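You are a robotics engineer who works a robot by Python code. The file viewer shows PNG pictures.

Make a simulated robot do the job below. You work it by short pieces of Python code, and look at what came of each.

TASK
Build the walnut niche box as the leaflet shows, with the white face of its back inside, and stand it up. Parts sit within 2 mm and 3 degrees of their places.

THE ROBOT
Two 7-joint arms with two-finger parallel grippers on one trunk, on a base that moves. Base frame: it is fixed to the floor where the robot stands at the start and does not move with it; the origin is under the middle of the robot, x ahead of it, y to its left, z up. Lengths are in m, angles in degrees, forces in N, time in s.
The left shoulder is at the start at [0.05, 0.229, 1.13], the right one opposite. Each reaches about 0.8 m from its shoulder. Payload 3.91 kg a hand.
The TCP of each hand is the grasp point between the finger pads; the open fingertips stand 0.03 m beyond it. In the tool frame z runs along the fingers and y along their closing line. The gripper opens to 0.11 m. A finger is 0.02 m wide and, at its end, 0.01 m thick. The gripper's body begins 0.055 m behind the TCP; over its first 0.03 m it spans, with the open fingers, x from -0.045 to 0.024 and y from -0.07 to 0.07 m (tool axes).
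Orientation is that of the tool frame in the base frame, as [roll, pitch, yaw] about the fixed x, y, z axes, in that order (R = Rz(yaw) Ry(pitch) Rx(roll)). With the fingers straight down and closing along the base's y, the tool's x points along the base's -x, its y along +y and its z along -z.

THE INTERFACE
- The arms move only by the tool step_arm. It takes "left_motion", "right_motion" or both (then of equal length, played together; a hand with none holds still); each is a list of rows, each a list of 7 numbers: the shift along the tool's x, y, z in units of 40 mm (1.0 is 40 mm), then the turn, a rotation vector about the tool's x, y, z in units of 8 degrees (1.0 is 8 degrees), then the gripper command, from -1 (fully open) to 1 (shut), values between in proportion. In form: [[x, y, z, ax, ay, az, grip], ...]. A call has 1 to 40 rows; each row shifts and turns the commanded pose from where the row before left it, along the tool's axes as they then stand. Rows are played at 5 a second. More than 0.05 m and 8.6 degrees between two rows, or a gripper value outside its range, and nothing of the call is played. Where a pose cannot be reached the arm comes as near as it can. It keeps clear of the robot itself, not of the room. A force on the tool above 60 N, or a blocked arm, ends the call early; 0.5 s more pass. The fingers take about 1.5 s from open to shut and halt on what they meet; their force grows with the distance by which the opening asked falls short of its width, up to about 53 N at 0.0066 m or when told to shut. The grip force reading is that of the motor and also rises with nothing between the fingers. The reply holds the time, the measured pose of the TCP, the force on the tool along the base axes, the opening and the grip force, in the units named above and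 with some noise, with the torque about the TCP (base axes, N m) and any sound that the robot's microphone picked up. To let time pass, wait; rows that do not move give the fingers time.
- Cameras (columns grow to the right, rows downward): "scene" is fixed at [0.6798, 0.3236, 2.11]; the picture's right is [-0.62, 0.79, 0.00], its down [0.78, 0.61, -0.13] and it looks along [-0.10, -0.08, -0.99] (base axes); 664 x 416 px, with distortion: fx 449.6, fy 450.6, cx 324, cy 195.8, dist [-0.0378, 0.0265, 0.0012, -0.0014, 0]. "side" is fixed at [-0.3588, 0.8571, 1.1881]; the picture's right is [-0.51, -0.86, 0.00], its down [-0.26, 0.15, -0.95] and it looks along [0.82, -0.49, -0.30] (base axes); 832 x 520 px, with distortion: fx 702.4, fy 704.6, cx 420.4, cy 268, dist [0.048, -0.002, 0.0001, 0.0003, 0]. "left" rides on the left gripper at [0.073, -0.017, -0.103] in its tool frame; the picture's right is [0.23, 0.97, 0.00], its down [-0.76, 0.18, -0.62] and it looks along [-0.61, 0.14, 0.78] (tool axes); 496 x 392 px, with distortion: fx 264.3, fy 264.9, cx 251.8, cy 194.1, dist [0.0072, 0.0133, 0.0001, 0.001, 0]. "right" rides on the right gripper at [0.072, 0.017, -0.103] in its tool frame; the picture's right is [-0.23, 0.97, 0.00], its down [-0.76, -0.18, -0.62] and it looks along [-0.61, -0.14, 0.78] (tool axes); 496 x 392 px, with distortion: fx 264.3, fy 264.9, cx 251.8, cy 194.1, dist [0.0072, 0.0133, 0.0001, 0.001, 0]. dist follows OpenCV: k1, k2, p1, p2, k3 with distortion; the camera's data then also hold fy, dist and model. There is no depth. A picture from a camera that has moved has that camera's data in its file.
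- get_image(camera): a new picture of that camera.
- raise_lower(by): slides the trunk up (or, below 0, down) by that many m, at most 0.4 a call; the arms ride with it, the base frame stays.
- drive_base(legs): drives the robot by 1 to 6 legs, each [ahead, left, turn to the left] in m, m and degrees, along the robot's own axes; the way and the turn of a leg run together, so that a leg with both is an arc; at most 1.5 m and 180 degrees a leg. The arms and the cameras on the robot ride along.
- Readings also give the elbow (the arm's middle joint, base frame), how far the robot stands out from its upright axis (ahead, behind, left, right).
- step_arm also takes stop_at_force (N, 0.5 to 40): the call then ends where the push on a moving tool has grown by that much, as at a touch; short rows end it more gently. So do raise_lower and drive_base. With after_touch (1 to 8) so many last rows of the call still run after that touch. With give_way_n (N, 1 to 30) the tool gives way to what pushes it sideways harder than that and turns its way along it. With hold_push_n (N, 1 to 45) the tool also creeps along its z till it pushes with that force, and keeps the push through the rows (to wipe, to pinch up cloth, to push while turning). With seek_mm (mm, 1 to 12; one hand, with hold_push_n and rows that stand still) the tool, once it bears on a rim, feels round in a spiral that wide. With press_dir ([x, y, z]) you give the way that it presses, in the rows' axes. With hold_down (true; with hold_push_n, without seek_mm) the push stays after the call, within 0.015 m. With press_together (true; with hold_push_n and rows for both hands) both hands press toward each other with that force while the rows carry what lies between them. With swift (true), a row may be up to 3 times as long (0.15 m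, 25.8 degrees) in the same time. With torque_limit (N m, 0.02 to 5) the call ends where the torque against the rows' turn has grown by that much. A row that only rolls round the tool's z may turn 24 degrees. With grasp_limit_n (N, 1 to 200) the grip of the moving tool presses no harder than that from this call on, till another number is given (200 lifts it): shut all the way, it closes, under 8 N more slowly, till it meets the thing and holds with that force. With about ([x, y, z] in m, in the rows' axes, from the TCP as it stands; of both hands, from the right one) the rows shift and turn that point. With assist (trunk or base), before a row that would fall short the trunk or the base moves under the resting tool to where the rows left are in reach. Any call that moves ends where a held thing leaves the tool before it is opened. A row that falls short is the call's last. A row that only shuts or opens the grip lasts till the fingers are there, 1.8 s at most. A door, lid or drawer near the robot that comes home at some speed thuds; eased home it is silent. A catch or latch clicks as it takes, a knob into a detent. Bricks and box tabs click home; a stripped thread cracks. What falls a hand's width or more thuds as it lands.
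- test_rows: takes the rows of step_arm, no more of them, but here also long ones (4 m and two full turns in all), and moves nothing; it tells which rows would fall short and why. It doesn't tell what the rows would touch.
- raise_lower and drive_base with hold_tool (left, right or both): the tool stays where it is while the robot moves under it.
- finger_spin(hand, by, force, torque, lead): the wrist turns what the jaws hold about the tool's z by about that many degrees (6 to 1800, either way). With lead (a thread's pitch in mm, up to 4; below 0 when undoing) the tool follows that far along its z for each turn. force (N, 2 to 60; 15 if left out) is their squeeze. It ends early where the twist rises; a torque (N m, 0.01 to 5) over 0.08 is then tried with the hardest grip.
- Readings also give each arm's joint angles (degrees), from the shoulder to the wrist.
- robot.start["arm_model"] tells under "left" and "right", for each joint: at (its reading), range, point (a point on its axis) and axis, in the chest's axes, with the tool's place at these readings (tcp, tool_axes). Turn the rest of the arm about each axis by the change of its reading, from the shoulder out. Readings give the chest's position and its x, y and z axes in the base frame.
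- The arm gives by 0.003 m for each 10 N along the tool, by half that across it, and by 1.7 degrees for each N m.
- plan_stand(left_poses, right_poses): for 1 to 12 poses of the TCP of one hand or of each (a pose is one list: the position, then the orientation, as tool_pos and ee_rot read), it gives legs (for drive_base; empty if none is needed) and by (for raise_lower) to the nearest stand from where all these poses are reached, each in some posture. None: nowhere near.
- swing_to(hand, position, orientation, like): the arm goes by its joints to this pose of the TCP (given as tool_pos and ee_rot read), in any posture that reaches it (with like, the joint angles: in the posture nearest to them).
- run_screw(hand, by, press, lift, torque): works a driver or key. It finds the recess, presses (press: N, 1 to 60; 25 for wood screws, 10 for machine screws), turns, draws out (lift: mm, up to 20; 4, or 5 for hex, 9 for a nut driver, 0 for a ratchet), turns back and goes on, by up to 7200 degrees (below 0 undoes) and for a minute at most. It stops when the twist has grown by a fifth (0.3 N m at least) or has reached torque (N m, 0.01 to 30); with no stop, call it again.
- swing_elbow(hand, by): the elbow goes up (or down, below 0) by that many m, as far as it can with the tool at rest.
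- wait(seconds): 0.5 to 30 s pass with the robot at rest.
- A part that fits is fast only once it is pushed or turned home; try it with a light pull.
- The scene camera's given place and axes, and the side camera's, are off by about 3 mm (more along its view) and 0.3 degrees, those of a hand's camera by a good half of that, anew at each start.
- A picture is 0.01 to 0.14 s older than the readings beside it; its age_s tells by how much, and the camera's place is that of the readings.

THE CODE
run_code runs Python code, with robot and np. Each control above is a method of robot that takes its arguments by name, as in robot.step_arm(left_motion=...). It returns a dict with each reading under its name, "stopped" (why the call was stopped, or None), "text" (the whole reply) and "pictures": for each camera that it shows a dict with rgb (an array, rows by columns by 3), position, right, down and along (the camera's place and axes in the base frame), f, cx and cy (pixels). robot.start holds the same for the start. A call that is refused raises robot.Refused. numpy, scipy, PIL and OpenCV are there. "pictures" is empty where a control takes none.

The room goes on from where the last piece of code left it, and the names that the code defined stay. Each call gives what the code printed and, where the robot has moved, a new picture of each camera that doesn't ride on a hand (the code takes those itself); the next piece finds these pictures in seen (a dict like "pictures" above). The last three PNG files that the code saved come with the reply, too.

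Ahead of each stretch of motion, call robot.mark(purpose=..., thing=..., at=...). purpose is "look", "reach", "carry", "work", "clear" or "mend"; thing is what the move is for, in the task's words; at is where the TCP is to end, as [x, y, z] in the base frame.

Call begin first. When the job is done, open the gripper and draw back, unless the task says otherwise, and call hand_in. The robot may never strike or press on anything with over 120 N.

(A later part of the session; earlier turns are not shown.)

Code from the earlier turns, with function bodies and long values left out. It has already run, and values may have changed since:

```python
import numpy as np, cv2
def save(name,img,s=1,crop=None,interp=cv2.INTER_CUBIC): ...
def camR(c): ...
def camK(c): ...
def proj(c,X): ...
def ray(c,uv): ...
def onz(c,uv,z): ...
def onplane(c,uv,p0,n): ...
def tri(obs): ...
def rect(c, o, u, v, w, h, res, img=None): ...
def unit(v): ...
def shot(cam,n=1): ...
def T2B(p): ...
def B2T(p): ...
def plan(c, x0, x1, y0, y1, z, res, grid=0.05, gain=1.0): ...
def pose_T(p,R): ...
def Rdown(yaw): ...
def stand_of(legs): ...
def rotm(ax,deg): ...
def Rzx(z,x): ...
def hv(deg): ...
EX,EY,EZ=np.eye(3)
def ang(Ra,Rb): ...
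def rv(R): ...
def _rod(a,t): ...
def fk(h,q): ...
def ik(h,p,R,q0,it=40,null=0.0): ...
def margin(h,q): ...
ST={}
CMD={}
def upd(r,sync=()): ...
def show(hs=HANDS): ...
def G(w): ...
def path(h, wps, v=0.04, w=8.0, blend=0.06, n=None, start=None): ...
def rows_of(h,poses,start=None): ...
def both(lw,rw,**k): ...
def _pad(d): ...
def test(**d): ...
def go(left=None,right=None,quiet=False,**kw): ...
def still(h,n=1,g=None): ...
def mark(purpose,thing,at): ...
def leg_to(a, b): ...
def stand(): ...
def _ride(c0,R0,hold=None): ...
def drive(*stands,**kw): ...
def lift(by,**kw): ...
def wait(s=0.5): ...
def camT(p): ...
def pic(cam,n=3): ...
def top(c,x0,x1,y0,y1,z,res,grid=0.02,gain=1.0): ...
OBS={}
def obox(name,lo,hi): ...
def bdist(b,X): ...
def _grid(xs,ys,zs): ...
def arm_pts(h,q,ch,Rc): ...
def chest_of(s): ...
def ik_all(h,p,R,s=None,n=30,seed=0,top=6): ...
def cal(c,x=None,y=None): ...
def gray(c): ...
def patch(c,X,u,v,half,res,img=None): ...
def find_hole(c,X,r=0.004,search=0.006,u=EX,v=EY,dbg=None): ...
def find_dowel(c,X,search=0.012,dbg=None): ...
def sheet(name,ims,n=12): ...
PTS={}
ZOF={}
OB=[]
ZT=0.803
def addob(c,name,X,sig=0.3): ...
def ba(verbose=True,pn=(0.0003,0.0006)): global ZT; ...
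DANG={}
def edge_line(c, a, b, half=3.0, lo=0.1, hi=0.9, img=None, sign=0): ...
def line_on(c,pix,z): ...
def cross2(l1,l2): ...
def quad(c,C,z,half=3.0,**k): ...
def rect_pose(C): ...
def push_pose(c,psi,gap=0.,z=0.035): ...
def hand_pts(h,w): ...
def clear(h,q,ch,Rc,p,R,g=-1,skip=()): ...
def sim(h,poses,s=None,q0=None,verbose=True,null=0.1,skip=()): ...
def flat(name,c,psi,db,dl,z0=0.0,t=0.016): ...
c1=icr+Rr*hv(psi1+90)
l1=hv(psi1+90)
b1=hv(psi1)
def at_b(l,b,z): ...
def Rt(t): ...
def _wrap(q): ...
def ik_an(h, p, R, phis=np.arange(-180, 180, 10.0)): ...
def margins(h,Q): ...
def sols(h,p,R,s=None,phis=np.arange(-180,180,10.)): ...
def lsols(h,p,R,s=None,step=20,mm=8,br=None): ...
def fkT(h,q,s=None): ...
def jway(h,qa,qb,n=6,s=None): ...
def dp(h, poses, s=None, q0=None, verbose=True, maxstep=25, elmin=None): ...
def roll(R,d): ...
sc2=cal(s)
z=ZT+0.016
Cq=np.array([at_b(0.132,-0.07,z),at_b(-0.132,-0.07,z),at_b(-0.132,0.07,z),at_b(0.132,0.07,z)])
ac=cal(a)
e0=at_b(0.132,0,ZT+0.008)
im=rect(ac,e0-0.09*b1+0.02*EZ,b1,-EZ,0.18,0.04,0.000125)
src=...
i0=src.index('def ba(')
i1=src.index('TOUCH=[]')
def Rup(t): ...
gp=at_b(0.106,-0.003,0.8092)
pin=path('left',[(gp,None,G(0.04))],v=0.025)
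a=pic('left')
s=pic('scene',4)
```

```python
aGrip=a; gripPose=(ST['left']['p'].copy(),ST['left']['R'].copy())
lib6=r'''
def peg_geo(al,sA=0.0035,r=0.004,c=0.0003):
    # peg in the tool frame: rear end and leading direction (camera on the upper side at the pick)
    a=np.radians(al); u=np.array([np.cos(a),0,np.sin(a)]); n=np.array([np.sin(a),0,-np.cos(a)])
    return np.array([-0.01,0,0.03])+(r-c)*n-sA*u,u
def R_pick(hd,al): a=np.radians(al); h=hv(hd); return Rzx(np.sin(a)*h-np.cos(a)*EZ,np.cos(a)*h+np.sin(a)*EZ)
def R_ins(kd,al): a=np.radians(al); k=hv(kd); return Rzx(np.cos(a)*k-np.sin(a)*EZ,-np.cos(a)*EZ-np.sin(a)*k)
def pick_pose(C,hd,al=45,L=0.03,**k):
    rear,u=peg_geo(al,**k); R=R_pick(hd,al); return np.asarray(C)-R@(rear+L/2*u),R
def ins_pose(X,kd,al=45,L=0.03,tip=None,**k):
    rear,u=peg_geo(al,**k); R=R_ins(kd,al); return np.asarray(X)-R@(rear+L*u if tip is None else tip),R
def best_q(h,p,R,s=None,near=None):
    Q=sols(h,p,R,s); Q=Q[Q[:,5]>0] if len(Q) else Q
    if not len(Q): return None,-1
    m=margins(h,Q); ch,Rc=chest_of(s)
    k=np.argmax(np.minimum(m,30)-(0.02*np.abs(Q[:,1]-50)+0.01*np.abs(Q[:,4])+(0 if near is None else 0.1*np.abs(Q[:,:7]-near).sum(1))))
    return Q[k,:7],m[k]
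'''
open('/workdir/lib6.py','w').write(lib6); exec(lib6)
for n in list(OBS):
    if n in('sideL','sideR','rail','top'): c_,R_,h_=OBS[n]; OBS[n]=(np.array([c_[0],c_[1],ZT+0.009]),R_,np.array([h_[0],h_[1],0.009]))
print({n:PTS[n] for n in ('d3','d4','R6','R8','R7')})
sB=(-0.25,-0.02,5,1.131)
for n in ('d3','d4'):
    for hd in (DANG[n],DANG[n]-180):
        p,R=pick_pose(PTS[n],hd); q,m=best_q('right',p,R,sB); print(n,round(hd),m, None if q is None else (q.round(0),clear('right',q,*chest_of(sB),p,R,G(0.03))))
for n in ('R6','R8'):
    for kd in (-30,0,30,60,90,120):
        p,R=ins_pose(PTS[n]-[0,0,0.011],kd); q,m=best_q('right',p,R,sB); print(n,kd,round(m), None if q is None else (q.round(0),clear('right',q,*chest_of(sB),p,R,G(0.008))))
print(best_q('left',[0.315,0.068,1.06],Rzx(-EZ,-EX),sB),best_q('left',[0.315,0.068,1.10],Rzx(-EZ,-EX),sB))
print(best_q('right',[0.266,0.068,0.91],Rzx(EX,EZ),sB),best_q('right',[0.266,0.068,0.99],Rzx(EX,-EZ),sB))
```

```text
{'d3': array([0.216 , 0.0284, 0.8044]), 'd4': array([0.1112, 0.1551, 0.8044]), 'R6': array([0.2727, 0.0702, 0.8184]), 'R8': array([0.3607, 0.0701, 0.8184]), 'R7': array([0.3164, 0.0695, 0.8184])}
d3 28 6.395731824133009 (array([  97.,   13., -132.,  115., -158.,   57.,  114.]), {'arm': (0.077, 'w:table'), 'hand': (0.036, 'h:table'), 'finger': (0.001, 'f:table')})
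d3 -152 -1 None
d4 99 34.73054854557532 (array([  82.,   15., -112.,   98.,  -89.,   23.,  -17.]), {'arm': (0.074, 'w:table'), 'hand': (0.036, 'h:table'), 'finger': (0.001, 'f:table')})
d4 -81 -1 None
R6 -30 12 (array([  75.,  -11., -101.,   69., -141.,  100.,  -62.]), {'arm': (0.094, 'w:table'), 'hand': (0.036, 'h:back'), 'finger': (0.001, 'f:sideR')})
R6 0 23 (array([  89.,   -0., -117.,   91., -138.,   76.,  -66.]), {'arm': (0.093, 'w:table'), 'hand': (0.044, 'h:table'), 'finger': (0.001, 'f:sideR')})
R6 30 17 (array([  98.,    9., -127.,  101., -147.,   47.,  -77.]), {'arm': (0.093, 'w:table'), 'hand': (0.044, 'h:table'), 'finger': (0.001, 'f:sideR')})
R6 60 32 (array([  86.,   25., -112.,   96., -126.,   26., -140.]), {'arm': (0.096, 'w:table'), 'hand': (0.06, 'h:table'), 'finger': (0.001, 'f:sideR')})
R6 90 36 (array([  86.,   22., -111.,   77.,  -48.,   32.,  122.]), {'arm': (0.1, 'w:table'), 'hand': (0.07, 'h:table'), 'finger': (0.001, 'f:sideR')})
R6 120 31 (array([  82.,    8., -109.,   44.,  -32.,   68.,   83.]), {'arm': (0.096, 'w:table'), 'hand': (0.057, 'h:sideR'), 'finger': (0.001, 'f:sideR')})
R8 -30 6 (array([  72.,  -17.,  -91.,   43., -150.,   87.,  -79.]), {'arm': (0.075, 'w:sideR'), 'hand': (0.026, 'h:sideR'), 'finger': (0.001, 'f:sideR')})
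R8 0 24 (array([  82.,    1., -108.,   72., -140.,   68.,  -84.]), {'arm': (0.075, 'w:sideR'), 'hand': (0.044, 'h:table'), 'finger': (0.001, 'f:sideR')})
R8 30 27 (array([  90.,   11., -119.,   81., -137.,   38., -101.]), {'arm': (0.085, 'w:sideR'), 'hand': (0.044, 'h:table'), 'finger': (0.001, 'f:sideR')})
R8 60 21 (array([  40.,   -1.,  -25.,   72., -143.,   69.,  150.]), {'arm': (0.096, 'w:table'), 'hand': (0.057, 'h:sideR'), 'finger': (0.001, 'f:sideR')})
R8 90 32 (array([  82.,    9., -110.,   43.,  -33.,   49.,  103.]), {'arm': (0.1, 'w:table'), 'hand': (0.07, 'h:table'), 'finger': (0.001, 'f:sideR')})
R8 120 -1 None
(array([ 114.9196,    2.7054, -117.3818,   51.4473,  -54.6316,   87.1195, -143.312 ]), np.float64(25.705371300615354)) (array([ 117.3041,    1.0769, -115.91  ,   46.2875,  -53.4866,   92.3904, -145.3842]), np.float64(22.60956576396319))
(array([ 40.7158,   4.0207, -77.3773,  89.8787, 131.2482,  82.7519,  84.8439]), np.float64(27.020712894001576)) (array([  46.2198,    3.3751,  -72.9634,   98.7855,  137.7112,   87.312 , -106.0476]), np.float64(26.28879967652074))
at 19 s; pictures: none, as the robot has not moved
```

```python
lib7=r'''
def swing(Ra,Rb,way=0):
    # orientation way: z along the great circle, roll spread evenly; way=1 rolls the other way round
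    za,zb=Ra[:,2],Rb[:,2]; ax=np.cross(za,zb); s=np.linalg.norm(ax); th=np.arctan2(s,za@zb); ax=ax/s if s>1e-6 else Ra[:,0]
    D=(_rod(ax,th)@Ra).T@Rb; tw=np.arctan2(D[1,0],D[0,0])
    if way: tw-=np.sign(tw)*2*np.pi
    return (lambda f:_rod(ax,th*f)@Ra@_rod(EZ,tw*f)),np.degrees(np.hypot(th,tw))
def arcway(a,b,way=0,up=0.03,g=None,n=10,outa=None,inb=None,f0=0.08,f1=0.92):
    # a cubic curve from pose a to pose b, leaving along outa and arriving against inb
    fR,A=swing(a[1],b[1],way); pa,pb=np.asarray(a[0],float),np.asarray(b[0],float)
    ca=pa+(EZ*up if outa is None else np.asarray(outa)); cb=pb+(EZ*up if inb is None else np.asarray(inb)); out=[]
    ga=a[2]; gb=b[2] if len(b)>2 and b[2] is not None else ga
    for t in np.linspace(0,1,n+1)[1:]:
        out.append(((1-t)**3*pa+3*t*(1-t)**2*ca+3*t*t*(1-t)*cb+t**3*pb,fR(np.clip((t-f0)/(f1-f0),0,1)),ga+(gb-ga)*min(1,t*1.5)))
    return out
def apath(h,b,a=None,v=0.04,w=8.,nrows=None,**k):
    a=a or CMD[h]; return path(h,arcway(a,b,**k),start=a,v=v,w=w,n=nrows)
def qsim(h,poses,s,q0):
    ch,Rc=chest_of(s); q=q0; wm=999; tr=0; m6=999; we=0
    for p,R,g in poses:
        qo=q; q,e=ik(h,Rc.T@(p-ch),Rc.T@R,q,it=12,null=0.1); we=max(we,e); wm=min(wm,margin(h,q)); tr+=np.abs(q-qo).max(); m6=min(m6,abs(q[5]))
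        if e>0.003: return q,-1,999,0
    return q,wm,tr,m6
def rel(pose,s_from,s_to):
    # where a pose held at stand s_from lies after driving to s_to
    ca,Ra=chest_of(s_from); cb,Rb=chest_of(s_to); Q=Rb@Ra.T; return (cb+Q@(pose[0]-ca),Q@pose[1])+tuple(pose[2:])
def up(pose,dz,g=None): return (pose[0]+EZ*dz,pose[1],g if g is not None else (pose[2] if len(pose)>2 else None))
'''
open('/workdir/lib7.py','w').write(lib7); exec(lib7)
import itertools,time
t0=time.time()
res=[]
for sB in [(-0.25,-0.02,5,1.129),(-0.22,-0.12,20,1.129),(-0.26,0.1,-10,1.129)]:
  st0=rel(CMD['right'],None,sB)
  for dA,dB in (('d3','d4'),('d4','d3')):
    pa=up(pick_pose(PTS[dA],DANG[dA]),0.04,0.5); pb=up(pick_pose(PTS[dB],DANG[dB]),0.04,0.5)
    for w0 in (0,1):
        q1,m1,t1,s1=qsim('right',apath('right',pa,st0,way=w0,up=0),sB,ST['right']['q'])
        if m1<5: continue
        for kd,w1 in itertools.product((0,45,90),(0,1)):
            ia=up(ins_pose(PTS['R8'],kd),0.02,0.5)
            q2,m2,t2,s2=qsim('right',apath('right',ia,pa,way=w1),sB,q1)
            if m2<8: continue
            for w2 in (0,1):
                q3,m3,t3,s3=qsim('right',apath('right',pb,ia,way=w2),sB,q2)
                if m3<8: continue
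                for kd2,w3 in itertools.product((0,45,90),(0,1)):
                    ib=up(ins_pose(PTS['R6'],kd2),0.02,0.5)
                    q4,m4,t4,s4=qsim('right',apath('right',ib,pb,way=w3),sB,q3)
                    if m4>=8: res.append((round(t1+t2+t3+t4),sB,dA,w0,kd,w1,w2,kd2,w3,round(m1),round(min(m2,m3,m4)),round(min(s1,s2,s3,s4)),q1.round(0),q4.round(0)))
res.sort(key=lambda r:r[0])
for r in res[:14]: print(r)
print(len(res),time.time()-t0)
```

```text
0 1.1033446788787842
at 19 s; pictures: none, as the robot has not moved
```

```python
sB=(-0.25,-0.02,5,1.129); st0=rel(CMD['right'],None,sB); print(st0)
def trace(h,poses,s=None,q0=None,ev=3):
    ch,Rc=chest_of(s); q=ST[h]['q'] if q0 is None else q0
    for i,(p,R,g) in enumerate(poses):
        q,e=ik(h,Rc.T@(p-ch),Rc.T@R,q,it=12,null=0.1)
        if i%ev==0 or i==len(poses)-1 or e>0.003: print(i,q.round(0),'e %.3f'%e,(Rc@fk(h,q)[2][3]+ch).round(2))
        if e>0.003: break
    return q
for n in ('d3','d4'):
  pa=up(pick_pose(PTS[n],DANG[n]),0.04,0.5)
  for w0 in (0,1):
    print(n,w0); P_=apath('right',pa,st0,way=w0,up=0); trace('right',P_,sB,ev=5)
    test(right=[rel(p,sB,None) for p in P_])
```

```text
(array([ 0.1559, -0.2435,  1.0693]), array([[-0.9962, -0.0872,  0.0001],
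       [-0.0872,  0.9962,  0.0001],
       [-0.0001,  0.0001, -1.    ]]), -1.0)
d3 0
0 [ -27.  133.   36.  116.  -56.   75. -131.] e 0.000 [-0.05 -0.45  1.32]
5 [-35. 133.  42. 124. -69.  61. -80.] e 0.000 [-0.02 -0.45  1.3 ]
10 [-53. 140.  52. 127. -96.  52. -16.] e 0.000 [ 0.04 -0.41  1.27]
13 [ -64.  145.   56.  126. -115.   53.   23.] e 0.013 [ 0.07 -0.39  1.23]
test(22 rows): right hand would fall short: row 15, 16, 17, 18, 19, 20, 21, 22 (row 15: joint 1, 2 at its end (1 is at the shoulder); short by 0.011 m and 4.0 degrees; another posture of the arm reaches the last pose; with assist the robot looks for a place from which the rows are in reach)
d3 1
0 [ -27.  132.   37.  116.  -56.   75. -139.] e 0.000 [-0.05 -0.45  1.32]
5 [ -50.  124.   63.  122.  -74.   78. -161.] e 0.000 [-0.01 -0.48  1.24]
7 [ -56.  125.   67.  124.  -80.   75. -170.] e 0.004 [ 0.   -0.47  1.23]
test(28 rows): right hand would fall short: row 9, 10, 11, 12, 13, 14, 15, 16, 17, 18, 19, 20, 21, 22, 23, 24, 25, 26, 27, 28 (row 9: joint 1, 7 at its end (1 is at the shoulder); short by 0.004 m and 3.0 degrees; another posture of the arm reaches the last pose; with assist the robot looks for a place from which the rows are in reach)
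d4 0
0 [ -28.  133.   37.  116.  -54.   75. -131.] e 0.000 [-0.04 -0.45  1.32]
5 [-53. 140.  54. 119. -58.  52. -83.] e 0.000 [ 0.04 -0.41  1.27]
7 [-64. 145.  60. 117. -66.  43. -62.] e 0.022 [ 0.07 -0.39  1.24]
test(14 rows): right hand would fall short: row 9, 10, 11, 12, 13, 14 (row 9: joint 1, 2 at its end (1 is at the shoulder); short by 0.036 m and 7.0 degrees; another posture of the arm reaches the last pose; with assist the robot looks for a place from which the rows are in reach)
d4 1
0 [ -27.  132.   37.  116.  -55.   76. -139.] e 0.000 [-0.05 -0.45  1.31]
5 [ -54.  123.   68.  118.  -65.   83. -166.] e 0.000 [-0.   -0.48  1.23]
6 [ -63.  123.   77.  118.  -68.   85. -170.] e 0.007 [ 0.01 -0.48  1.21]
test(36 rows): right hand would fall short: row 8, 9, 10, 11, 12, 13, 14, 15, 16, 17, 18, 19, 20, 21, 22, 23, 24, 25, 26, 27, 28, 29, 30, 31, 32, 33, 34, 35, 36 (row 8: joint 1, 7 at its end (1 is at the shoulder); short by 0.007 m and 6.0 degrees; another posture of the arm reaches the last pose; with assist the robot looks for a place from which the rows are in reach)
at 19 s; pictures: scene, side
```

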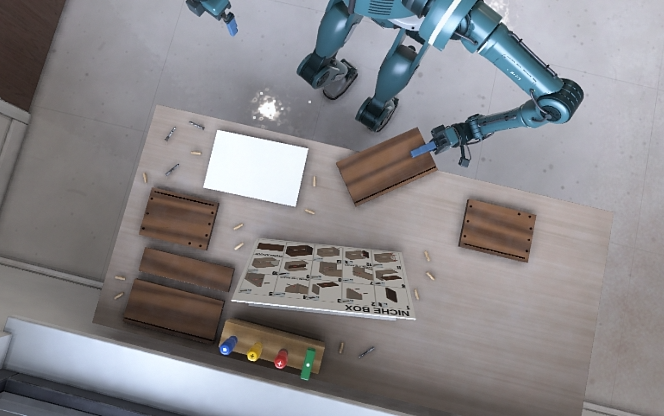

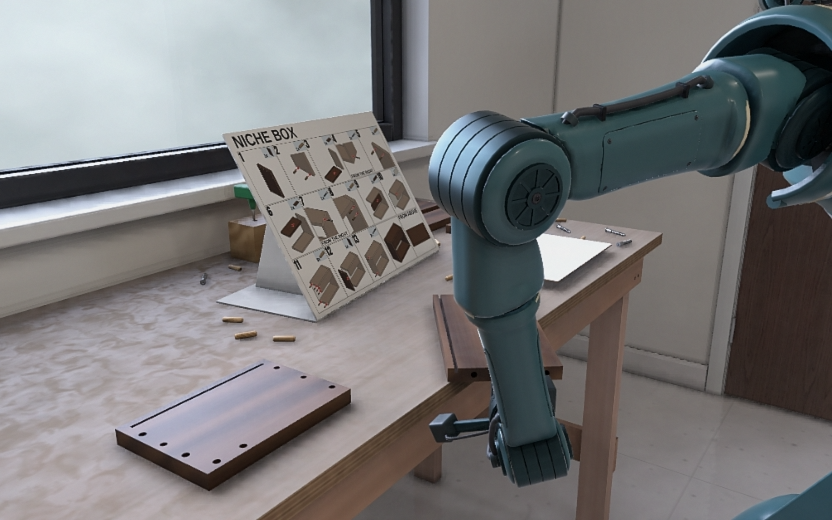

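```python
t0=time.time(); res=[]
for sB in [(-0.25,-0.02,5,1.2),(-0.22,-0.12,20,1.2)]:
  for dA,dB in (('d3','d4'),('d4','d3')):
    pa=up(pick_pose(PTS[dA],DANG[dA]),0.04,0.5); pb=up(pick_pose(PTS[dB],DANG[dB]),0.04,0.5)
    Q=sols('right',pa[0],pa[1],sB,np.arange(-180,180,30.)); Q=Q[(margins('right',Q)>12)&(Q[:,1]<80)&(Q[:,0]>0)&(Q[:,2]<0)&(Q[:,0]<100)]
    for q1 in Q[:,:7]:
        for kd,w1 in itertools.product((0,50,100),(0,1)):
            ia=up(ins_pose(PTS['R8'],kd),0.02,0.5)
            q2,m2,t2,s2=qsim('right',apath('right',ia,pa,way=w1),sB,q1)
            if m2<10: continue
            for w2 in (0,1):
                q3,m3,t3,s3=qsim('right',apath('right',pb,ia,way=w2),sB,q2)
                if m3<10: continue
                for kd2,w3 in itertools.product((0,50,100),(0,1)):
                    ib=up(ins_pose(PTS['R6'],kd2),0.02,0.5)
                    q4,m4,t4,s4=qsim('right',apath('right',ib,pb,way=w3),sB,q3)
                    if m4<10: continue
                    for w4 in (0,1):
                        q5,m5,t5,s5=qsim('right',apath('right',(np.array([0.19,0.07,0.91]),Rzx(EX,EZ),0.5),ib,way=w4),sB,q4)
                        if m5>=10: res.append((round(t5+t2+t3+t4+np.abs(q1-ST['right']['q']).max()*0.5),sB[:3],dA,kd,w1,w2,kd2,w3,w4,round(min(m2,m3,m4,m5)),round(min(s5,s2,s3,s4)),q1.round(0),q5.round(0)))
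res.sort(key=lambda r:r[0])
for r in res[:14]: print(r)
print(len(res),time.time()-t0)
```

```text
(511, (-0.22, -0.12, 20), 'd4', 100, 0, 0, 50, 0, 0, 18, 15, array([  86.,   10., -122.,   96.,   49.,  -16., -141.]), array([ 24.,  -5., -74.,  80., -68., -94., -91.]))
(515, (-0.22, -0.12, 20), 'd4', 100, 0, 0, 100, 0, 0, 18, 15, array([  86.,   10., -122.,   96.,   49.,  -16., -141.]), array([ 25.,  -5., -76.,  80., -67., -95., -91.]))
(517, (-0.25, -0.02, 5), 'd3', 0, 1, 0, 0, 0, 1, 12, 61, array([  87.,   17., -126.,  111.,   18.,  -59.,  -73.]), array([ 35.,   4., -90.,  89., -54., -92., -86.]))
(522, (-0.25, -0.02, 5), 'd3', 0, 1, 0, 0, 0, 1, 12, 68, array([  62.,   26.,  -99.,  111.,   14.,  -66., -100.]), array([ 35.,   4., -90.,  89., -54., -92., -86.]))
(523, (-0.22, -0.12, 20), 'd3', 0, 1, 0, 50, 0, 0, 15, 59, array([  86.,   13., -125.,  112.,   23.,  -73.,  -62.]), array([ 24.,  -5., -74.,  80., -68., -94., -91.]))
(524, (-0.22, -0.12, 20), 'd3', 50, 0, 0, 50, 0, 0, 15, 55, array([  86.,   13., -125.,  112.,   23.,  -73.,  -62.]), array([ 24.,  -5., -74.,  80., -68., -94., -91.]))
(525, (-0.25, -0.02, 5), 'd3', 0, 1, 0, 50, 0, 0, 17, 50, array([  87.,   17., -126.,  111.,   18.,  -59.,  -73.]), array([ 38.,   4., -93.,  89., -52., -94., -84.]))
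(525, (-0.25, -0.02, 5), 'd3', 50, 0, 0, 0, 0, 1, 12, 56, array([  62.,   26.,  -99.,  111.,   14.,  -66., -100.]), array([ 35.,   4., -90.,  89., -54., -92., -86.]))
(527, (-0.25, -0.02, 5), 'd3', 50, 0, 0, 0, 0, 1, 11, 50, array([  87.,   17., -126.,  111.,   18.,  -59.,  -73.]), array([ 36.,   4., -90.,  89., -54., -92., -86.]))
(530, (-0.25, -0.02, 5), 'd3', 0, 1, 0, 50, 0, 0, 15, 50, array([  62.,   26.,  -99.,  111.,   14.,  -66., -100.]), array([ 38.,   4., -93.,  89., -52., -94., -84.]))
(534, (-0.25, -0.02, 5), 'd3', 50, 0, 0, 50, 0, 0, 19, 49, array([  62.,   26.,  -99.,  111.,   14.,  -66., -100.]), array([ 38.,   4., -93.,  89., -51., -94., -84.]))
(536, (-0.25, -0.02, 5), 'd3', 50, 0, 0, 50, 0, 0, 19, 49, array([  87.,   17., -126.,  111.,   18.,  -59.,  -73.]), array([ 38.,   4., -93.,  89., -51., -94., -84.]))
(537, (-0.22, -0.12, 20), 'd3', 50, 0, 0, 50, 0, 0, 15, 59, array([  62.,   22., -101.,  112.,   12.,  -81.,  -86.]), array([ 24.,  -5., -74.,  80., -68., -94., -91.]))
(539, (-0.22, -0.12, 20), 'd3', 0, 1, 0, 50, 0, 0, 15, 59, array([  62.,   22., -101.,  112.,   12.,  -81.,  -86.]), array([ 24.,  -5., -74.,  80., -68., -94., -91.]))
123 101.59492063522339
at 19 s; pictures: none, as the robot has not moved
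```

```python
sB=(-0.25,-0.02,5,1.2); s_now=stand()+(1.2,)
a0=up(CMD['left'],1.2-ST['chest'][2])
print(rel((np.array([0.315,0.068,1.1]),Rzx(-EZ,-EX)),sB,s_now))
for yawf in (-242,):
 for (p1_,t1,y1),(p2_,t2,y2),pf in [(((0.0,0.76,0.98),60,-10),((0.08,0.72,1.08),10,-90),(0.10,0.66,1.12)),(((0.03,0.74,0.99),60,-30),((0.10,0.70,1.08),15,-100),(0.10,0.66,1.12)),(((0.04,0.76,1.0),55,-40),((0.12,0.72,1.09),10,-120),(0.11,0.66,1.12))]:
    wp=[(np.array(p1_),rotm(EZ,y1)@Rup(t1)),(np.array(p2_),rotm(EZ,y2)@Rup(t2)),(np.array(pf),rotm(EZ,yawf)@Rup(0))]
    pu=path('left',wp,start=a0,w=8.3); trace('left',pu,s_now,ev=4)
    BD=_grid([-0.073,0,0.067],[-0.009,0.009],[-0.024,0.05,0.12,0.18,0.238])
    print('board clearance',min((round(float(bdist(b,BD@R.T+p).min()),3),n,i) for i,(p,R,g) in enumerate(pu) for n,b in OBS.items()),'to trunk axis',min(np.linalg.norm((BD@R.T+p)[:,:2]-ST['chest'][:2],axis=1).min() for p,R,g in pu))
```

```text
(array([0.0989, 0.3827, 1.1   ]), array([[-0.8671,  0.4981,  0.    ],
       [ 0.4981,  0.8671,  0.    ],
       [ 0.    ,  0.    , -1.    ]]))
0 [  19.   91.  -97.  113.   66.   66. -105.] e 0.000 [-0.16  1.06  1.19]
4 [ 15. 116. -63. 131.  47.  21. -69.] e 0.000 [-0.19  1.04  1.32]
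8 [-12. 134. -29. 122.  17.  31. -41.] e 0.000 [-0.14  0.96  1.4 ]
12 [-18. 132.  -5. 111. -28.  50. -12.] e 0.000 [-0.12  0.95  1.39]
16 [-29. 131.  18. 103. -47.  70. -18.] e 0.000 [-0.09  0.93  1.37]
20 [-35. 130.  28. 101. -52.  76. -45.] e 0.000 [-0.08  0.93  1.36]
24 [-38. 131.  34. 100. -55.  79. -74.] e 0.000 [-0.07  0.92  1.36]
28 [ -40.  131.   39.  100.  -58.   80. -103.] e 0.000 [-0.06  0.92  1.35]
32 [ -42.  131.   43.  100.  -61.   81. -132.] e 0.000 [-0.06  0.91  1.35]
34 [ -43.  131.   46.  100.  -62.   81. -143.] e 0.000 [-0.06  0.91  1.35]
board clearance (0.031, 'table', 10) to trunk axis 0.37462482472219466
0 [  19.   90.  -97.  111.   64.   67. -103.] e 0.000 [-0.16  1.05  1.18]
4 [ 17. 106. -61. 119.  19.  32. -47.] e 0.000 [-0.18  1.05  1.27]
8 [-12. 111. -13. 110. -21.  47. -12.] e 0.000 [-0.13  1.02  1.3 ]
12 [-31. 125.  12. 100. -31.  63. -17.] e 0.000 [-0.09  0.96  1.35]
16 [-39. 132.  27.  94. -44.  76. -29.] e 0.000 [-0.06  0.91  1.36]
20 [-43. 132.  35.  93. -50.  81. -55.] e 0.000 [-0.06  0.91  1.35]
24 [-44. 132.  40.  95. -55.  83. -83.] e 0.000 [-0.05  0.91  1.35]
28 [ -44.  132.   43.   97.  -59.   83. -111.] e 0.000 [-0.05  0.91  1.35]
32 [ -43.  131.   45.   99.  -62.   81. -140.] e 0.000 [-0.06  0.91  1.35]
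33 [ -43.  131.   46.  100.  -62.   81. -143.] e 0.000 [-0.06  0.91  1.35]
board clearance (0.038, 'table', 13) to trunk axis 0.3760804479947537
0 [  19.   90.  -97.  110.   64.   67. -103.] e 0.000 [-0.16  1.05  1.18]
4 [ 18. 106. -65. 115.  17.  39. -50.] e 0.000 [-0.18  1.05  1.27]
8 [ -6. 105. -16. 105. -27.  56. -11.] e 0.000 [-0.14  1.04  1.27]
12 [-32. 118.  16.  97. -35.  69. -23.] e 0.000 [-0.09  0.98  1.32]
16 [-37. 131.  24.  92. -45.  77. -39.] e 0.000 [-0.07  0.92  1.36]
20 [-41. 132.  33.  92. -54.  81. -62.] e 0.000 [-0.06  0.91  1.35]
24 [-42. 132.  39.  94. -58.  83. -90.] e 0.000 [-0.06  0.91  1.35]
28 [ -43.  132.   43.   96.  -60.   82. -119.] e 0.000 [-0.06  0.91  1.35]
32 [ -44.  131.   47.   97.  -63.   82. -145.] e 0.000 [-0.05  0.91  1.34]
board clearance (0.033, 'table', 13) to trunk axis 0.3770303910002678
at 19 s; pictures: none, as the robot has not moved
```

```python
t0=time.time(); rs=np.random.RandomState(1); res=[]
def mk(x,hold):
    a0=CMD['left'] if hold else up(CMD['left'],x['dz'])
    wp=[(a0[0]+[0.01,-0.01,0.035],)] if hold else []
    wp+=[(x['p1'],rotm(EZ,x['y1'])@Rup(x['t1'])),(x['p2'],rotm(EZ,x['y2'])@Rup(x['t2'])),(np.array([0.09,0.62,1.11]),rotm(EZ,x['yf'])@Rup(0))]
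    return path('left',wp,start=a0,w=8.3,v=0.045)
def heldclear(pu,BD): 
    X=np.vstack([BD@R.T+p for p,R,g in pu[3:]]); return min(float(bdist(b,X).min()) for b in OBS.values())
while time.time()-t0<100:
    yf=rs.choice([-242,118]); hold=rs.rand()<0.6; dz=rs.choice([0.07,0.12])
    x=dict(dz=dz,yf=yf,p1=np.array([rs.uniform(-0.08,0.12),rs.uniform(0.55,0.85),rs.uniform(0.87,1.0)]),t1=rs.uniform(50,90),y1=rs.uniform(-60,60),
           p2=np.array([rs.uniform(-0.05,0.15),rs.uniform(0.55,0.8),rs.uniform(1.02,1.11)]),t2=rs.uniform(0,45),y2=rs.uniform(0.2,0.7)*yf)
    pu=mk(x,hold)
    if heldclear(pu,BD)<0.022: continue
    s_=stand()+(ST['chest'][2]+dz,); q=ST['left']['q']
    if hold:
        for f in (0.33,0.66,1): q=qsim('left',[CMD['left']],stand()+(ST['chest'][2]+dz*f,),q)[0]
    q,m,tr,m6=qsim('left',pu,s_,q)
    if m>8 and q[1]<85: res.append((tr+len(pu)*3,m,m6,len(pu),hold,x,q.round(0)))
res.sort(key=lambda r:r[0]); print(len(res))
for r in res[:8]: print(np.round(r[:4]),r[4],{k:np.round(v,2) for k,v in r[5].items()},r[6])
```

```text
121
[305.   9.  73.  33.] True {'dz': np.float64(0.12), 'yf': np.int64(-242), 'p1': array([0.07, 0.83, 0.88]), 't1': np.float64(89.67), 'y1': np.float64(-46.41), 'p2': array([0.14, 0.62, 1.03]), 't2': np.float64(39.78), 'y2': np.float64(-139.92)} [ 107.   52. -104.  102.  -80.   88. -132.]
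[309.   9.  71.  33.] True {'dz': np.float64(0.12), 'yf': np.int64(-242), 'p1': array([0.06, 0.77, 0.89]), 't1': np.float64(88.41), 'y1': np.float64(-59.73), 'p2': array([0.08, 0.6 , 1.09]), 't2': np.float64(38.96), 'y2': np.float64(-155.44)} [ 109.   52. -105.  102.  -79.   87. -132.]
[315.  15.  67.  32.] False {'dz': np.float64(0.12), 'yf': np.int64(-242), 'p1': array([0.06, 0.79, 0.88]), 't1': np.float64(83.24), 'y1': np.float64(-58.53), 'p2': array([0.01, 0.74, 1.05]), 't2': np.float64(29.63), 'y2': np.float64(-167.66)} [ 107.   52. -103.  102.  -80.   88. -132.]
[335.  17.  36.  32.] False {'dz': np.float64(0.12), 'yf': np.int64(-242), 'p1': array([0.05, 0.58, 0.94]), 't1': np.float64(67.87), 'y1': np.float64(-53.95), 'p2': array([0.1 , 0.57, 1.05]), 't2': np.float64(26.05), 'y2': np.float64(-151.35)} [ 106.   52. -102.  102.  -80.   89. -132.]
[337.  16.  33.  33.] True {'dz': np.float64(0.12), 'yf': np.int64(-242), 'p1': array([-0.05,  0.55,  0.93]), 't1': np.float64(81.38), 'y1': np.float64(-46.56), 'p2': array([0.12, 0.56, 1.05]), 't2': np.float64(28.23), 'y2': np.float64(-144.84)} [ 107.   52. -102.  102.  -80.   89. -132.]
[340.  11.  46.  32.] False {'dz': np.float64(0.12), 'yf': np.int64(-242), 'p1': array([-0.06,  0.6 ,  0.89]), 't1': np.float64(81.13), 'y1': np.float64(-55.27), 'p2': array([-0.  ,  0.77,  1.11]), 't2': np.float64(27.24), 'y2': np.float64(-166.52)} [ 108.   52. -105.  102.  -79.   88. -132.]
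[347.   9.   7.  26.] False {'dz': np.float64(0.12), 'yf': np.int64(118), 'p1': array([-0.04,  0.71,  0.97]), 't1': np.float64(70.65), 'y1': np.float64(-32.55), 'p2': array([0.15, 0.77, 1.07]), 't2': np.float64(24.21), 'y2': np.float64(73.16)} [ 99.  53. -92. 102.  96. -93.  49.]
[350.  13.  52.  33.] True {'dz': np.float64(0.12), 'yf': np.int64(-242), 'p1': array([0.06, 0.75, 1.  ]), 't1': np.float64(68.6), 'y1': np.float64(-47.52), 'p2': array([-0.05,  0.77,  1.02]), 't2': np.float64(42.79), 'y2': np.float64(-117.36)} [ 106.   52. -102.  102.  -80.   89. -132.]
at 19 s; pictures: none, as the robot has not moved
```

```python
s_=stand()+(ST['chest'][2]+0.10,)
def mk2(a0): return path('left',[(np.array([0.05,0.60,0.935]),rotm(EZ,-55)@Rup(70)),(np.array([0.10,0.57,1.05]),rotm(EZ,-150)@Rup(26)),(np.array([0.09,0.60,1.11]),rotm(EZ,-242)@Rup(0))],start=a0,w=8.3,v=0.045)
pu=mk2(up(CMD['left'],0.10)); trace('left',pu,s_,ev=4); print(heldclear(pu,BD)); sim('left',pu,s_)
sB=(-0.25,-0.02,5,s_[3])
pa=up(pick_pose(PTS['d3'],DANG['d3']),0.04,0.5); pb=up(pick_pose(PTS['d4'],DANG['d4']),0.04,0.5)
q1=ik('right',chest_of(sB)[1].T@(pa[0]-chest_of(sB)[0]),chest_of(sB)[1].T@pa[1],[62,26,-99,111,14,-66,-100])[0]; print(q1)
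ia=up(ins_pose(PTS['R8'],50),0.02,0.5); ib=up(ins_pose(PTS['R6'],50),0.02,0.5)
q=q1
for A_,B_ in ((pa,ia),(ia,pb),(pb,ib),(ib,(np.array([0.19,0.07,0.91]),Rzx(EX,EZ),0.5))): q=sim('right',apath('right',B_,A_),sB,q)[0]
mark('carry','bottom board',CMD['left'][0]+[0,0,0.10]); lift(0.10)
pu=mk2(CMD['left']); test(left=pu)
```

```text
0 [  19.   87.  -96.  109.   63.   67. -103.] e 0.000 [-0.16  1.05  1.2 ]
4 [ 36.  80. -83. 104.  14.  39. -55.] e 0.000 [-0.13  1.03  1.17]
8 [ 61.  62. -87.  86. -28.  59. -18.] e 0.000 [-0.05  0.95  1.15]
12 [ 73.  50. -87.  75. -46.  83. -23.] e 0.000 [-0.01  0.89  1.17]
16 [ 89.  38. -98.  69. -55.  98. -38.] e 0.000 [0.01 0.83 1.22]
20 [ 105.   30. -116.   71.  -58.   97.  -61.] e 0.000 [0.01 0.79 1.29]
24 [ 109.   35. -113.   83.  -67.   94.  -86.] e 0.000 [0.01 0.82 1.31]
28 [ 109.   43. -107.   94.  -75.   92. -112.] e 0.000 [-0.    0.86  1.3 ]
31 [ 109.   48. -102.   99.  -78.   90. -131.] e 0.000 [-0.01  0.88  1.3 ]
0.02456951895485271
 sim left 32 err 0.0000 margin 17 jump 18 {'arm': (0.093, 'w:table', 2), 'hand': (0.054, 'h:table', 1), 'finger': (0.098, 'f:table', 0)} q [ 109.   48. -102.   99.  -78.   90. -131.] el [-0.01  0.88  1.3 ]
[  59.5181   25.6467 -100.4222  107.4862   10.1494  -63.5735  -98.8591]
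 sim right 22 err 0.0000 margin 29 jump 5 {'arm': (0.124, 'w:table', 0), 'hand': (0.078, 'h:table', 21), 'finger': (0.032, 'f:sideR', 21)} q [ 39.   6. -42.  69.  37. -52. -11.] el [ 0.03 -0.24  1.  ]
 sim right 20 err 0.0000 margin 20 jump 8 {'arm': (0.114, 'w:table', 19), 'hand': (0.076, 'h:table', 19), 'finger': (0.039, 'f:sideR', 0)} q [ 18.  -3. -38.  91.  45. -78. 128.] el [-0.07 -0.21  0.94]
 sim right 20 err 0.0000 margin 22 jump 6 {'arm': (0.123, 'w:table', 0), 'hand': (0.078, 'h:table', 19), 'finger': (0.032, 'f:sideR', 19)} q [ 48.  23. -75.  92.  33. -46.  27.] el [ 0.05 -0.33  1.04]
 sim right 23 err 0.0000 margin 20 jump 7 {'arm': (0.06, 'f:table', 22), 'hand': (0.065, 'h:table', 22), 'finger': (0.039, 'f:sideR', 0)} q [ 38.   3. -96.  83. -51. -94. -79.] el [ 0.01 -0.22  0.98]
t 20.9 stopped None chest [-0.4353  0.588   1.23  ] head -24.9 {}
  left p [-0.0401  0.7989  0.9085] z [ 0.598 -0.801 -0.005] x [0.801 0.598 0.   ] err mm [-0.4  0.7 -1.8] deg [ 0.2  0.2 -0.3]
     F [-0.3 -0.5 -3.9] M [0.35 0.29 0.01] w 0.0178 gf 52.4 q [  17.   87.  -98.  108.   66.   72. -105.] el [-0.157  1.05   1.194]
  right p [-0.1947  0.1906  1.1679] z [-0.002  0.001 -1.   ] x [-0.907  0.421  0.002] err mm [-0.1 -1.5 -2.3] deg [ 0.   0.1 -0. ]
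     F [0.2 1.  0. ] M [-0.01  0.02  0.02] w 0.11 gf 0.0 q [ -23.  136.   30.  116.  -51.   72. -139.] el [-0.477  0.127  1.438]
test(32 rows): every row is in reach
at 21 s; pictures: scene, side
```

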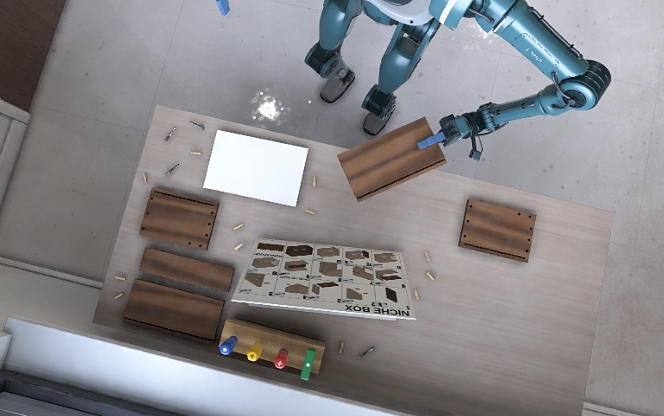

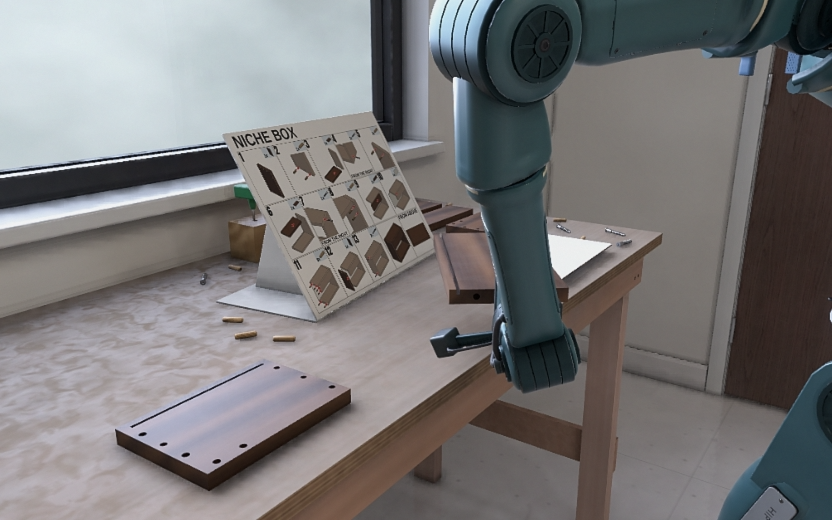

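```python
mark('carry','bottom board',pu[-1][0]); go(left=pu)
mark('carry','bottom board',rel(CMD['left'],None,sB)[0]); drive(sB[:3])
a=pic('left'); b=pic('right'); save('a.png',np.hstack([a['rgb'],b['rgb']]),1.5)
```

```text
t 27.8 stopped None chest [-0.4354  0.5881  1.2296] head -24.9 {"left joints allow a turn about the tool's z of": [40.0, -300.0]}
  left p [0.09   0.6001 1.1113] z [ 0.002  0.005 -1.   ] x [-0.906  0.424  0.   ] err mm [0.  0.1 1.3] deg [ 0.3 -0.1 -0.1]
     F [ 0.1 -0.4 -4.5] M [ 0.01 -0.02 -0.02] w 0.0178 gf 52.7 q [ 104.   49.  -96.   99.  -80.   93. -130.] el [-0.01   0.883  1.284]
t 33.5 stopped None chest [-0.2505 -0.0205  1.2309] head 5.1 {}
  left p [0.1978 0.2516 1.1102] z [-0.002  0.005 -1.   ] x [-0.996 -0.088  0.002] err mm [-1.1 -0.4 -1.2] deg [0.3 0.1 0.1]
     F [-0.4  0.7 -4.8] M [-0.01 -0.03  0.06] w 0.0178 gf 53.1 q [ 104.   49.  -96.   99.  -80.   93. -130.] el [-0.025  0.448  1.28 ]
  right p [ 0.1547 -0.2429  1.1692] z [-0.002  0.002 -1.   ] x [-0.996 -0.088  0.002] err mm [-1.   0.7 -2.4] deg [ 0.1  0.1 -0. ]
     F [0.3 0.4 0.3] M [ 0.02 -0.01 -0.01] w 0.11 gf 0.1 q [ -23.  136.   30.  115.  -51.   73. -139.] el [-0.056 -0.441  1.44 ]
at 33 s; pictures: scene, side, a.png
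```

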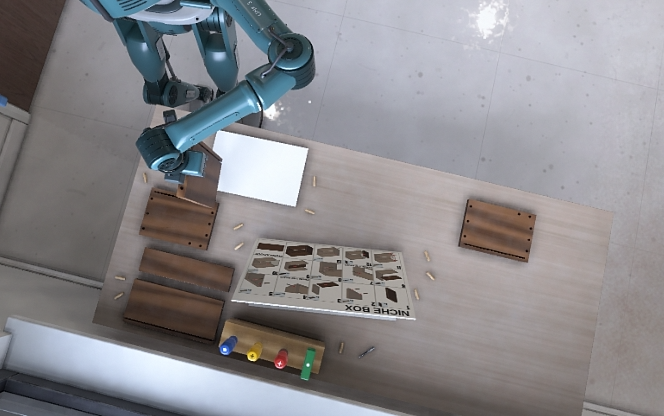

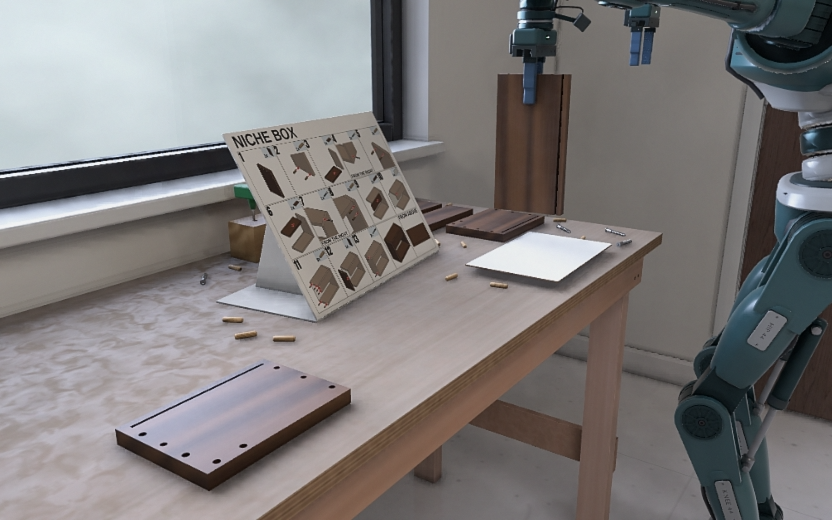

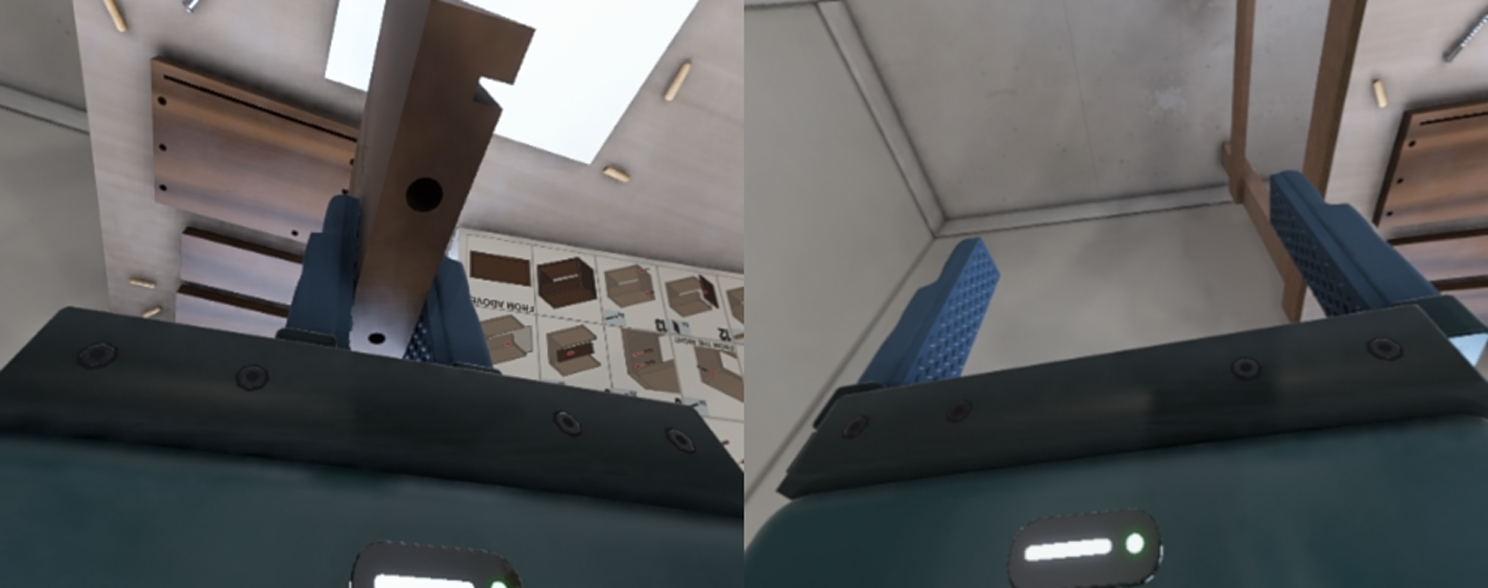

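```python
def addholes(c,names,sig=0.35,search=0.005,dbg=None):
    cc=cal(c)
    for n in names:
        X,r_,ct=find_hole(cc,PTS[n],search=search,dbg=dbg); addob(cc,n,X,sig); print(' ',c['name'],n,((X-PTS[n])*1e3).round(1),round(float(r_)*1e3,1))
def adddowels(c,names,sig=0.7,dbg=None):
    cc=cal(c)
    for n in names:
        X,an,l=find_dowel(cc,PTS[n],dbg=dbg); addob(cc,n,X,sig); print(' ',c['name'],n,((X-PTS[n])*1e3).round(1),round(an,1),round(DANG[n],1),l)
dbg=[]
addholes(a,['R6','R7','R8','R5'],dbg=dbg); adddowels(a,['d7','d8','d2'],dbg=dbg); adddowels(b,['d3'],dbg=dbg)
for n,uv in (('W2',(217.3,51.3)),('W3',(394,108.5))): print(proj(cal(a),PTS[n]),uv); OB.append((a['id'],n,np.array(uv),0.7))
ba(); sheet('a.png',dbg)
def held(name,h,lo,hi):
    lo=np.array(lo); hi=np.array(hi); p,R=CMD[h][:2]; OBS[name]=(p+R@((lo+hi)/2),R,(hi-lo)/2)
held('bottom','left',[-0.067,-0.009,-0.024],[0.073,0.009,0.24])
pk=pick_pose(PTS['d3'],DANG['d3']); look=(pk[0]+[-0.01,-0.005,0.075],pk[1],G(0.03))
ch,Rc=chest_of(None); q1=ik('right',Rc.T@(look[0]-ch),Rc.T@look[1],[60,26,-100,107,10,-64,-99])[0]; print(q1)
for f in np.linspace(0,1,9):
    q=ST['right']['q']+f*(q1-ST['right']['q']); p,R=fkT('right',q); print(p,clear('right',q,ch,Rc,p,R))
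```

```text
left R6 [ 3.1 -2.   0. ] 3.7
  left R7 [ 3.5 -1.6  0. ] 3.4
  left R8 [ 3.5 -2.3  0. ] 3.6
  left R5 [ 3.6 -1.6  0. ] 3.7
  left d7 [2.4 0.1 0. ] 85.0 85.5 [0.0313 0.0098]
  left d8 [ 1.9 -0.2  0. ] 12.6 14.0 [0.0296 0.0112]
  left d2 [ 4.6 -3.4  0. ] 94.6 94.9 [0.0296 0.0097]
  right d3 [ 5.2 -0.6  0. ] 32.3 28.3 [0.0308 0.0094]
[217.6472  49.8281] (217.3, 51.3)
[393.931  108.4519] (394, 108.5)
scene [ 0.6 -1.   2.7] [ 0.05  0.08 -0.02] sd [1.7 1.9 1.3] [0.09 0.07 0.05]
side [ 0.9 -0.5 -2. ] [ 0.13 -0.08  0.08] sd [1.4 1.4 1.7] [0.08 0.07 0.1 ]
left [-0.5  0.5 -0.4] [ 0.06 -0.18  0.03] sd [0.8 0.9 0.9] [0.09 0.08 0.08]
right [ 0.7  1.9 -2.1] [ 0.22 -0.14  0.02] sd [1.1 1.3 1.9] [0.16 0.14 0.13]
ZT 0.8010 +- 0.0007
 pic 0 scene 37 rms 0.40 worst lfBL 1.5 
 pic 1 side 23 rms 0.34 worst lfTR 0.8 
 pic 2 left 9 rms 0.44 worst W1 0.8 [-0.  0. -0.]
 pic 3 right 3 rms 0.76 worst W1 1.0 [ 0.  0. -0.]
 pic 4 left 7 rms 0.47 worst lfBL 0.8 [ 0.  0. -0.]
 pic 6 left 3 rms 0.06 worst E2 0.1 [-0. -0. -0.]
 pic 11 left 9 rms 0.50 worst W3 0.9 [ 0. -0.  0.]
 pic 12 right 1 rms 0.69 worst d3 0.7 [-0. -0. -0.]
[  62.4141   27.5744  -98.8492  113.2836   13.7514  -67.3823 -100.0726]
[ 0.1555 -0.2433  1.1695] {'arm': (0.46, 'w:bottom'), 'hand': (0.42, 'h:bottom'), 'finger': (0.381, 'f:table')}
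[ 0.1829 -0.2656  1.1663] {'arm': (0.46, 'u:table'), 'hand': (0.467, 'h:wall2'), 'finger': (0.414, 'f:table')}
[ 0.2176 -0.2855  1.1615] {'arm': (0.46, 'u:table'), 'hand': (0.442, 'h:wall2'), 'finger': (0.406, 'f:table')}
[ 0.2536 -0.2979  1.1407] {'arm': (0.46, 'u:table'), 'hand': (0.419, 'h:wall2'), 'finger': (0.374, 'f:wall2')}
[ 0.2849 -0.2836  1.0969] {'arm': (0.431, 'w:table'), 'hand': (0.376, 'h:table'), 'finger': (0.336, 'f:table')}
[ 0.3021 -0.2271  1.039 ] {'arm': (0.343, 'w:table'), 'hand': (0.29, 'h:table'), 'finger': (0.261, 'f:table')}
[ 0.2917 -0.1359  0.9834] {'arm': (0.251, 'w:table'), 'hand': (0.208, 'h:table'), 'finger': (0.177, 'f:table')}
[ 0.248  -0.0435  0.9387] {'arm': (0.184, 'w:table'), 'hand': (0.143, 'h:table'), 'finger': (0.11, 'f:sideR')}
[0.1881 0.0109 0.9046] {'arm': (0.152, 'w:table'), 'hand': (0.112, 'h:table'), 'finger': (0.076, 'f:table')}
at 33 s; pictures: a.png
```

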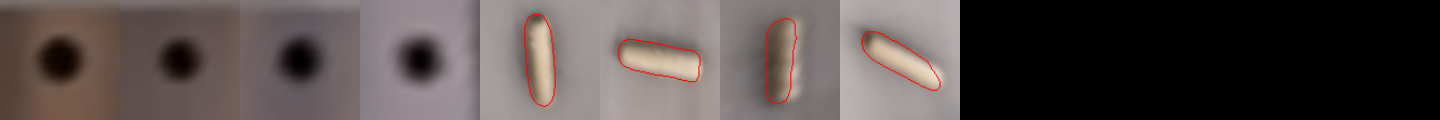

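```python
def swingto(h,pose,q):
    ps=pose_T(pose[0],pose[1])
    r=robot.swing_to(hand=h,position=[float(x) for x in ps[:3]],orientation=[float(x) for x in ps[3:]],like=[float(x) for x in q])
    CMD[h]=(np.asarray(pose[0]),pose[1],CMD[h][2]); upd(r); show(h); return r
pk=pick_pose(PTS['d3'],DANG['d3']); look=(pk[0]+[-0.01,-0.005,0.06],pk[1],G(0.03))
mark('reach','dowel',pk[0]); swingto('right',look,q1)
b=pic('right'); save('a.png',b['rgb'],2.5); print(b['tR'].T@(b['position']-b['tp']))
```

```text
Traceback (most recent call last):
  File "code33", line 7, in <module>
    mark('reach','dowel',pk[0]); swingto('right',look,q1)
                                 ~~~~~~~^^^^^^^^^^^^^^^^^
  File "code33", line 4, in swingto
    r=robot.swing_to(hand=h,position=[float(x) for x in ps[:3]],orientation=[float(x) for x in ps[3:]],like=[float(x) for x in q])
Refused: it found no way there; nothing moved
at 33 s; pictures: scene, side
```

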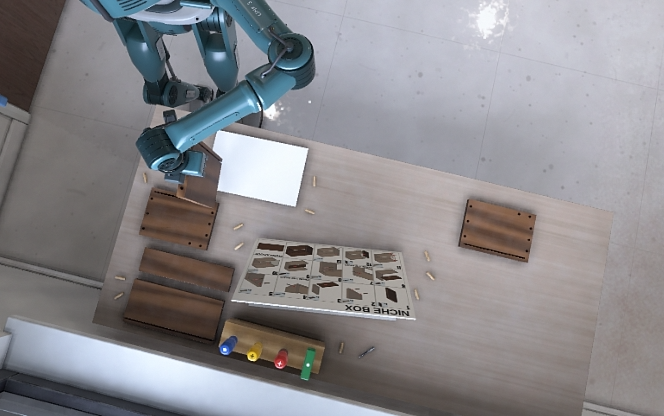

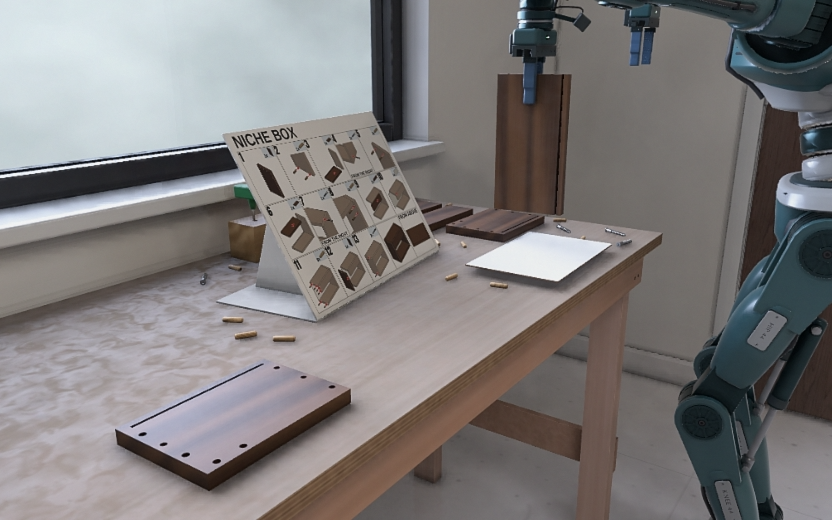

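```python
q0=ST['right']['q'].copy()
for f in (0.8,0.72,0.65):
    qm=q0+f*(q1-q0); pm=fkT('right',qm); print(f,qm.round(0),pm[0])
    sim('right',path('right',[look],start=pm+(-1,)),q0=qm)
for f in (0.8,0.72):
    qm=q0+f*(q1-q0); pm=fkT('right',qm)
    try:
        swingto('right',pm,qm); break
    except robot.Refused as e: print(f,e)
pr=path('right',[look]); sim('right',pr); test(right=pr)
```

```text
0.8 [  45.   49.  -73.  114.    1.  -39. -108.] [ 0.2778 -0.0967  0.9642]
 sim right 5 err 0.0000 margin 29 jump 8 {'arm': (0.137, 'w:table', 4), 'hand': (0.097, 'h:table', 4), 'finger': (0.061, 'f:table', 4)} q [  48.   28.  -85.  111.    9.  -68. -112.] el [ 0.04 -0.35  1.04]
0.72 [  39.   58.  -63.  114.   -4.  -28. -111.] [ 0.2973 -0.1594  0.9958]
 sim right 7 err 0.0000 margin 27 jump 8 {'arm': (0.137, 'w:table', 6), 'hand': (0.097, 'h:table', 6), 'finger': (0.061, 'f:table', 6)} q [  45.   27.  -83.  111.    8.  -68. -115.] el [ 0.03 -0.35  1.03]
0.65 [  33.   66.  -54.  114.   -9.  -18. -114.] [ 0.3026 -0.2108  1.0272]
 sim right 9 err 0.0000 margin 24 jump 8 {'arm': (0.137, 'w:table', 8), 'hand': (0.097, 'h:table', 8), 'finger': (0.061, 'f:table', 8)} q [  45.   27.  -82.  111.    8.  -69. -115.] el [ 0.03 -0.35  1.03]
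t 37.0 stopped None chest [-0.2501 -0.0208  1.2306] head 5.1 {}
  right p [ 0.2786 -0.097   0.9626] z [ 0.778  0.466 -0.422] x [0.413 0.126 0.902] err mm [ 0.8 -0.3 -1.6] deg [-0. -0. -0.]
     F [-0.2 -0.2  0.1] M [-0.01  0.02 -0.01] w 0.11 gf 0.0 q [  46.   49.  -74.  114.    1.  -40. -108.] el [-0.003 -0.453  1.084]
 sim right 5 err 0.0000 margin 29 jump 8 {'arm': (0.137, 'w:table', 4), 'hand': (0.097, 'h:table', 4), 'finger': (0.061, 'f:table', 4)} q [  48.   28.  -86.  111.    9.  -68. -112.] el [ 0.04 -0.35  1.04]
test(5 rows): every row is in reach
at 37 s; pictures: scene, side
```

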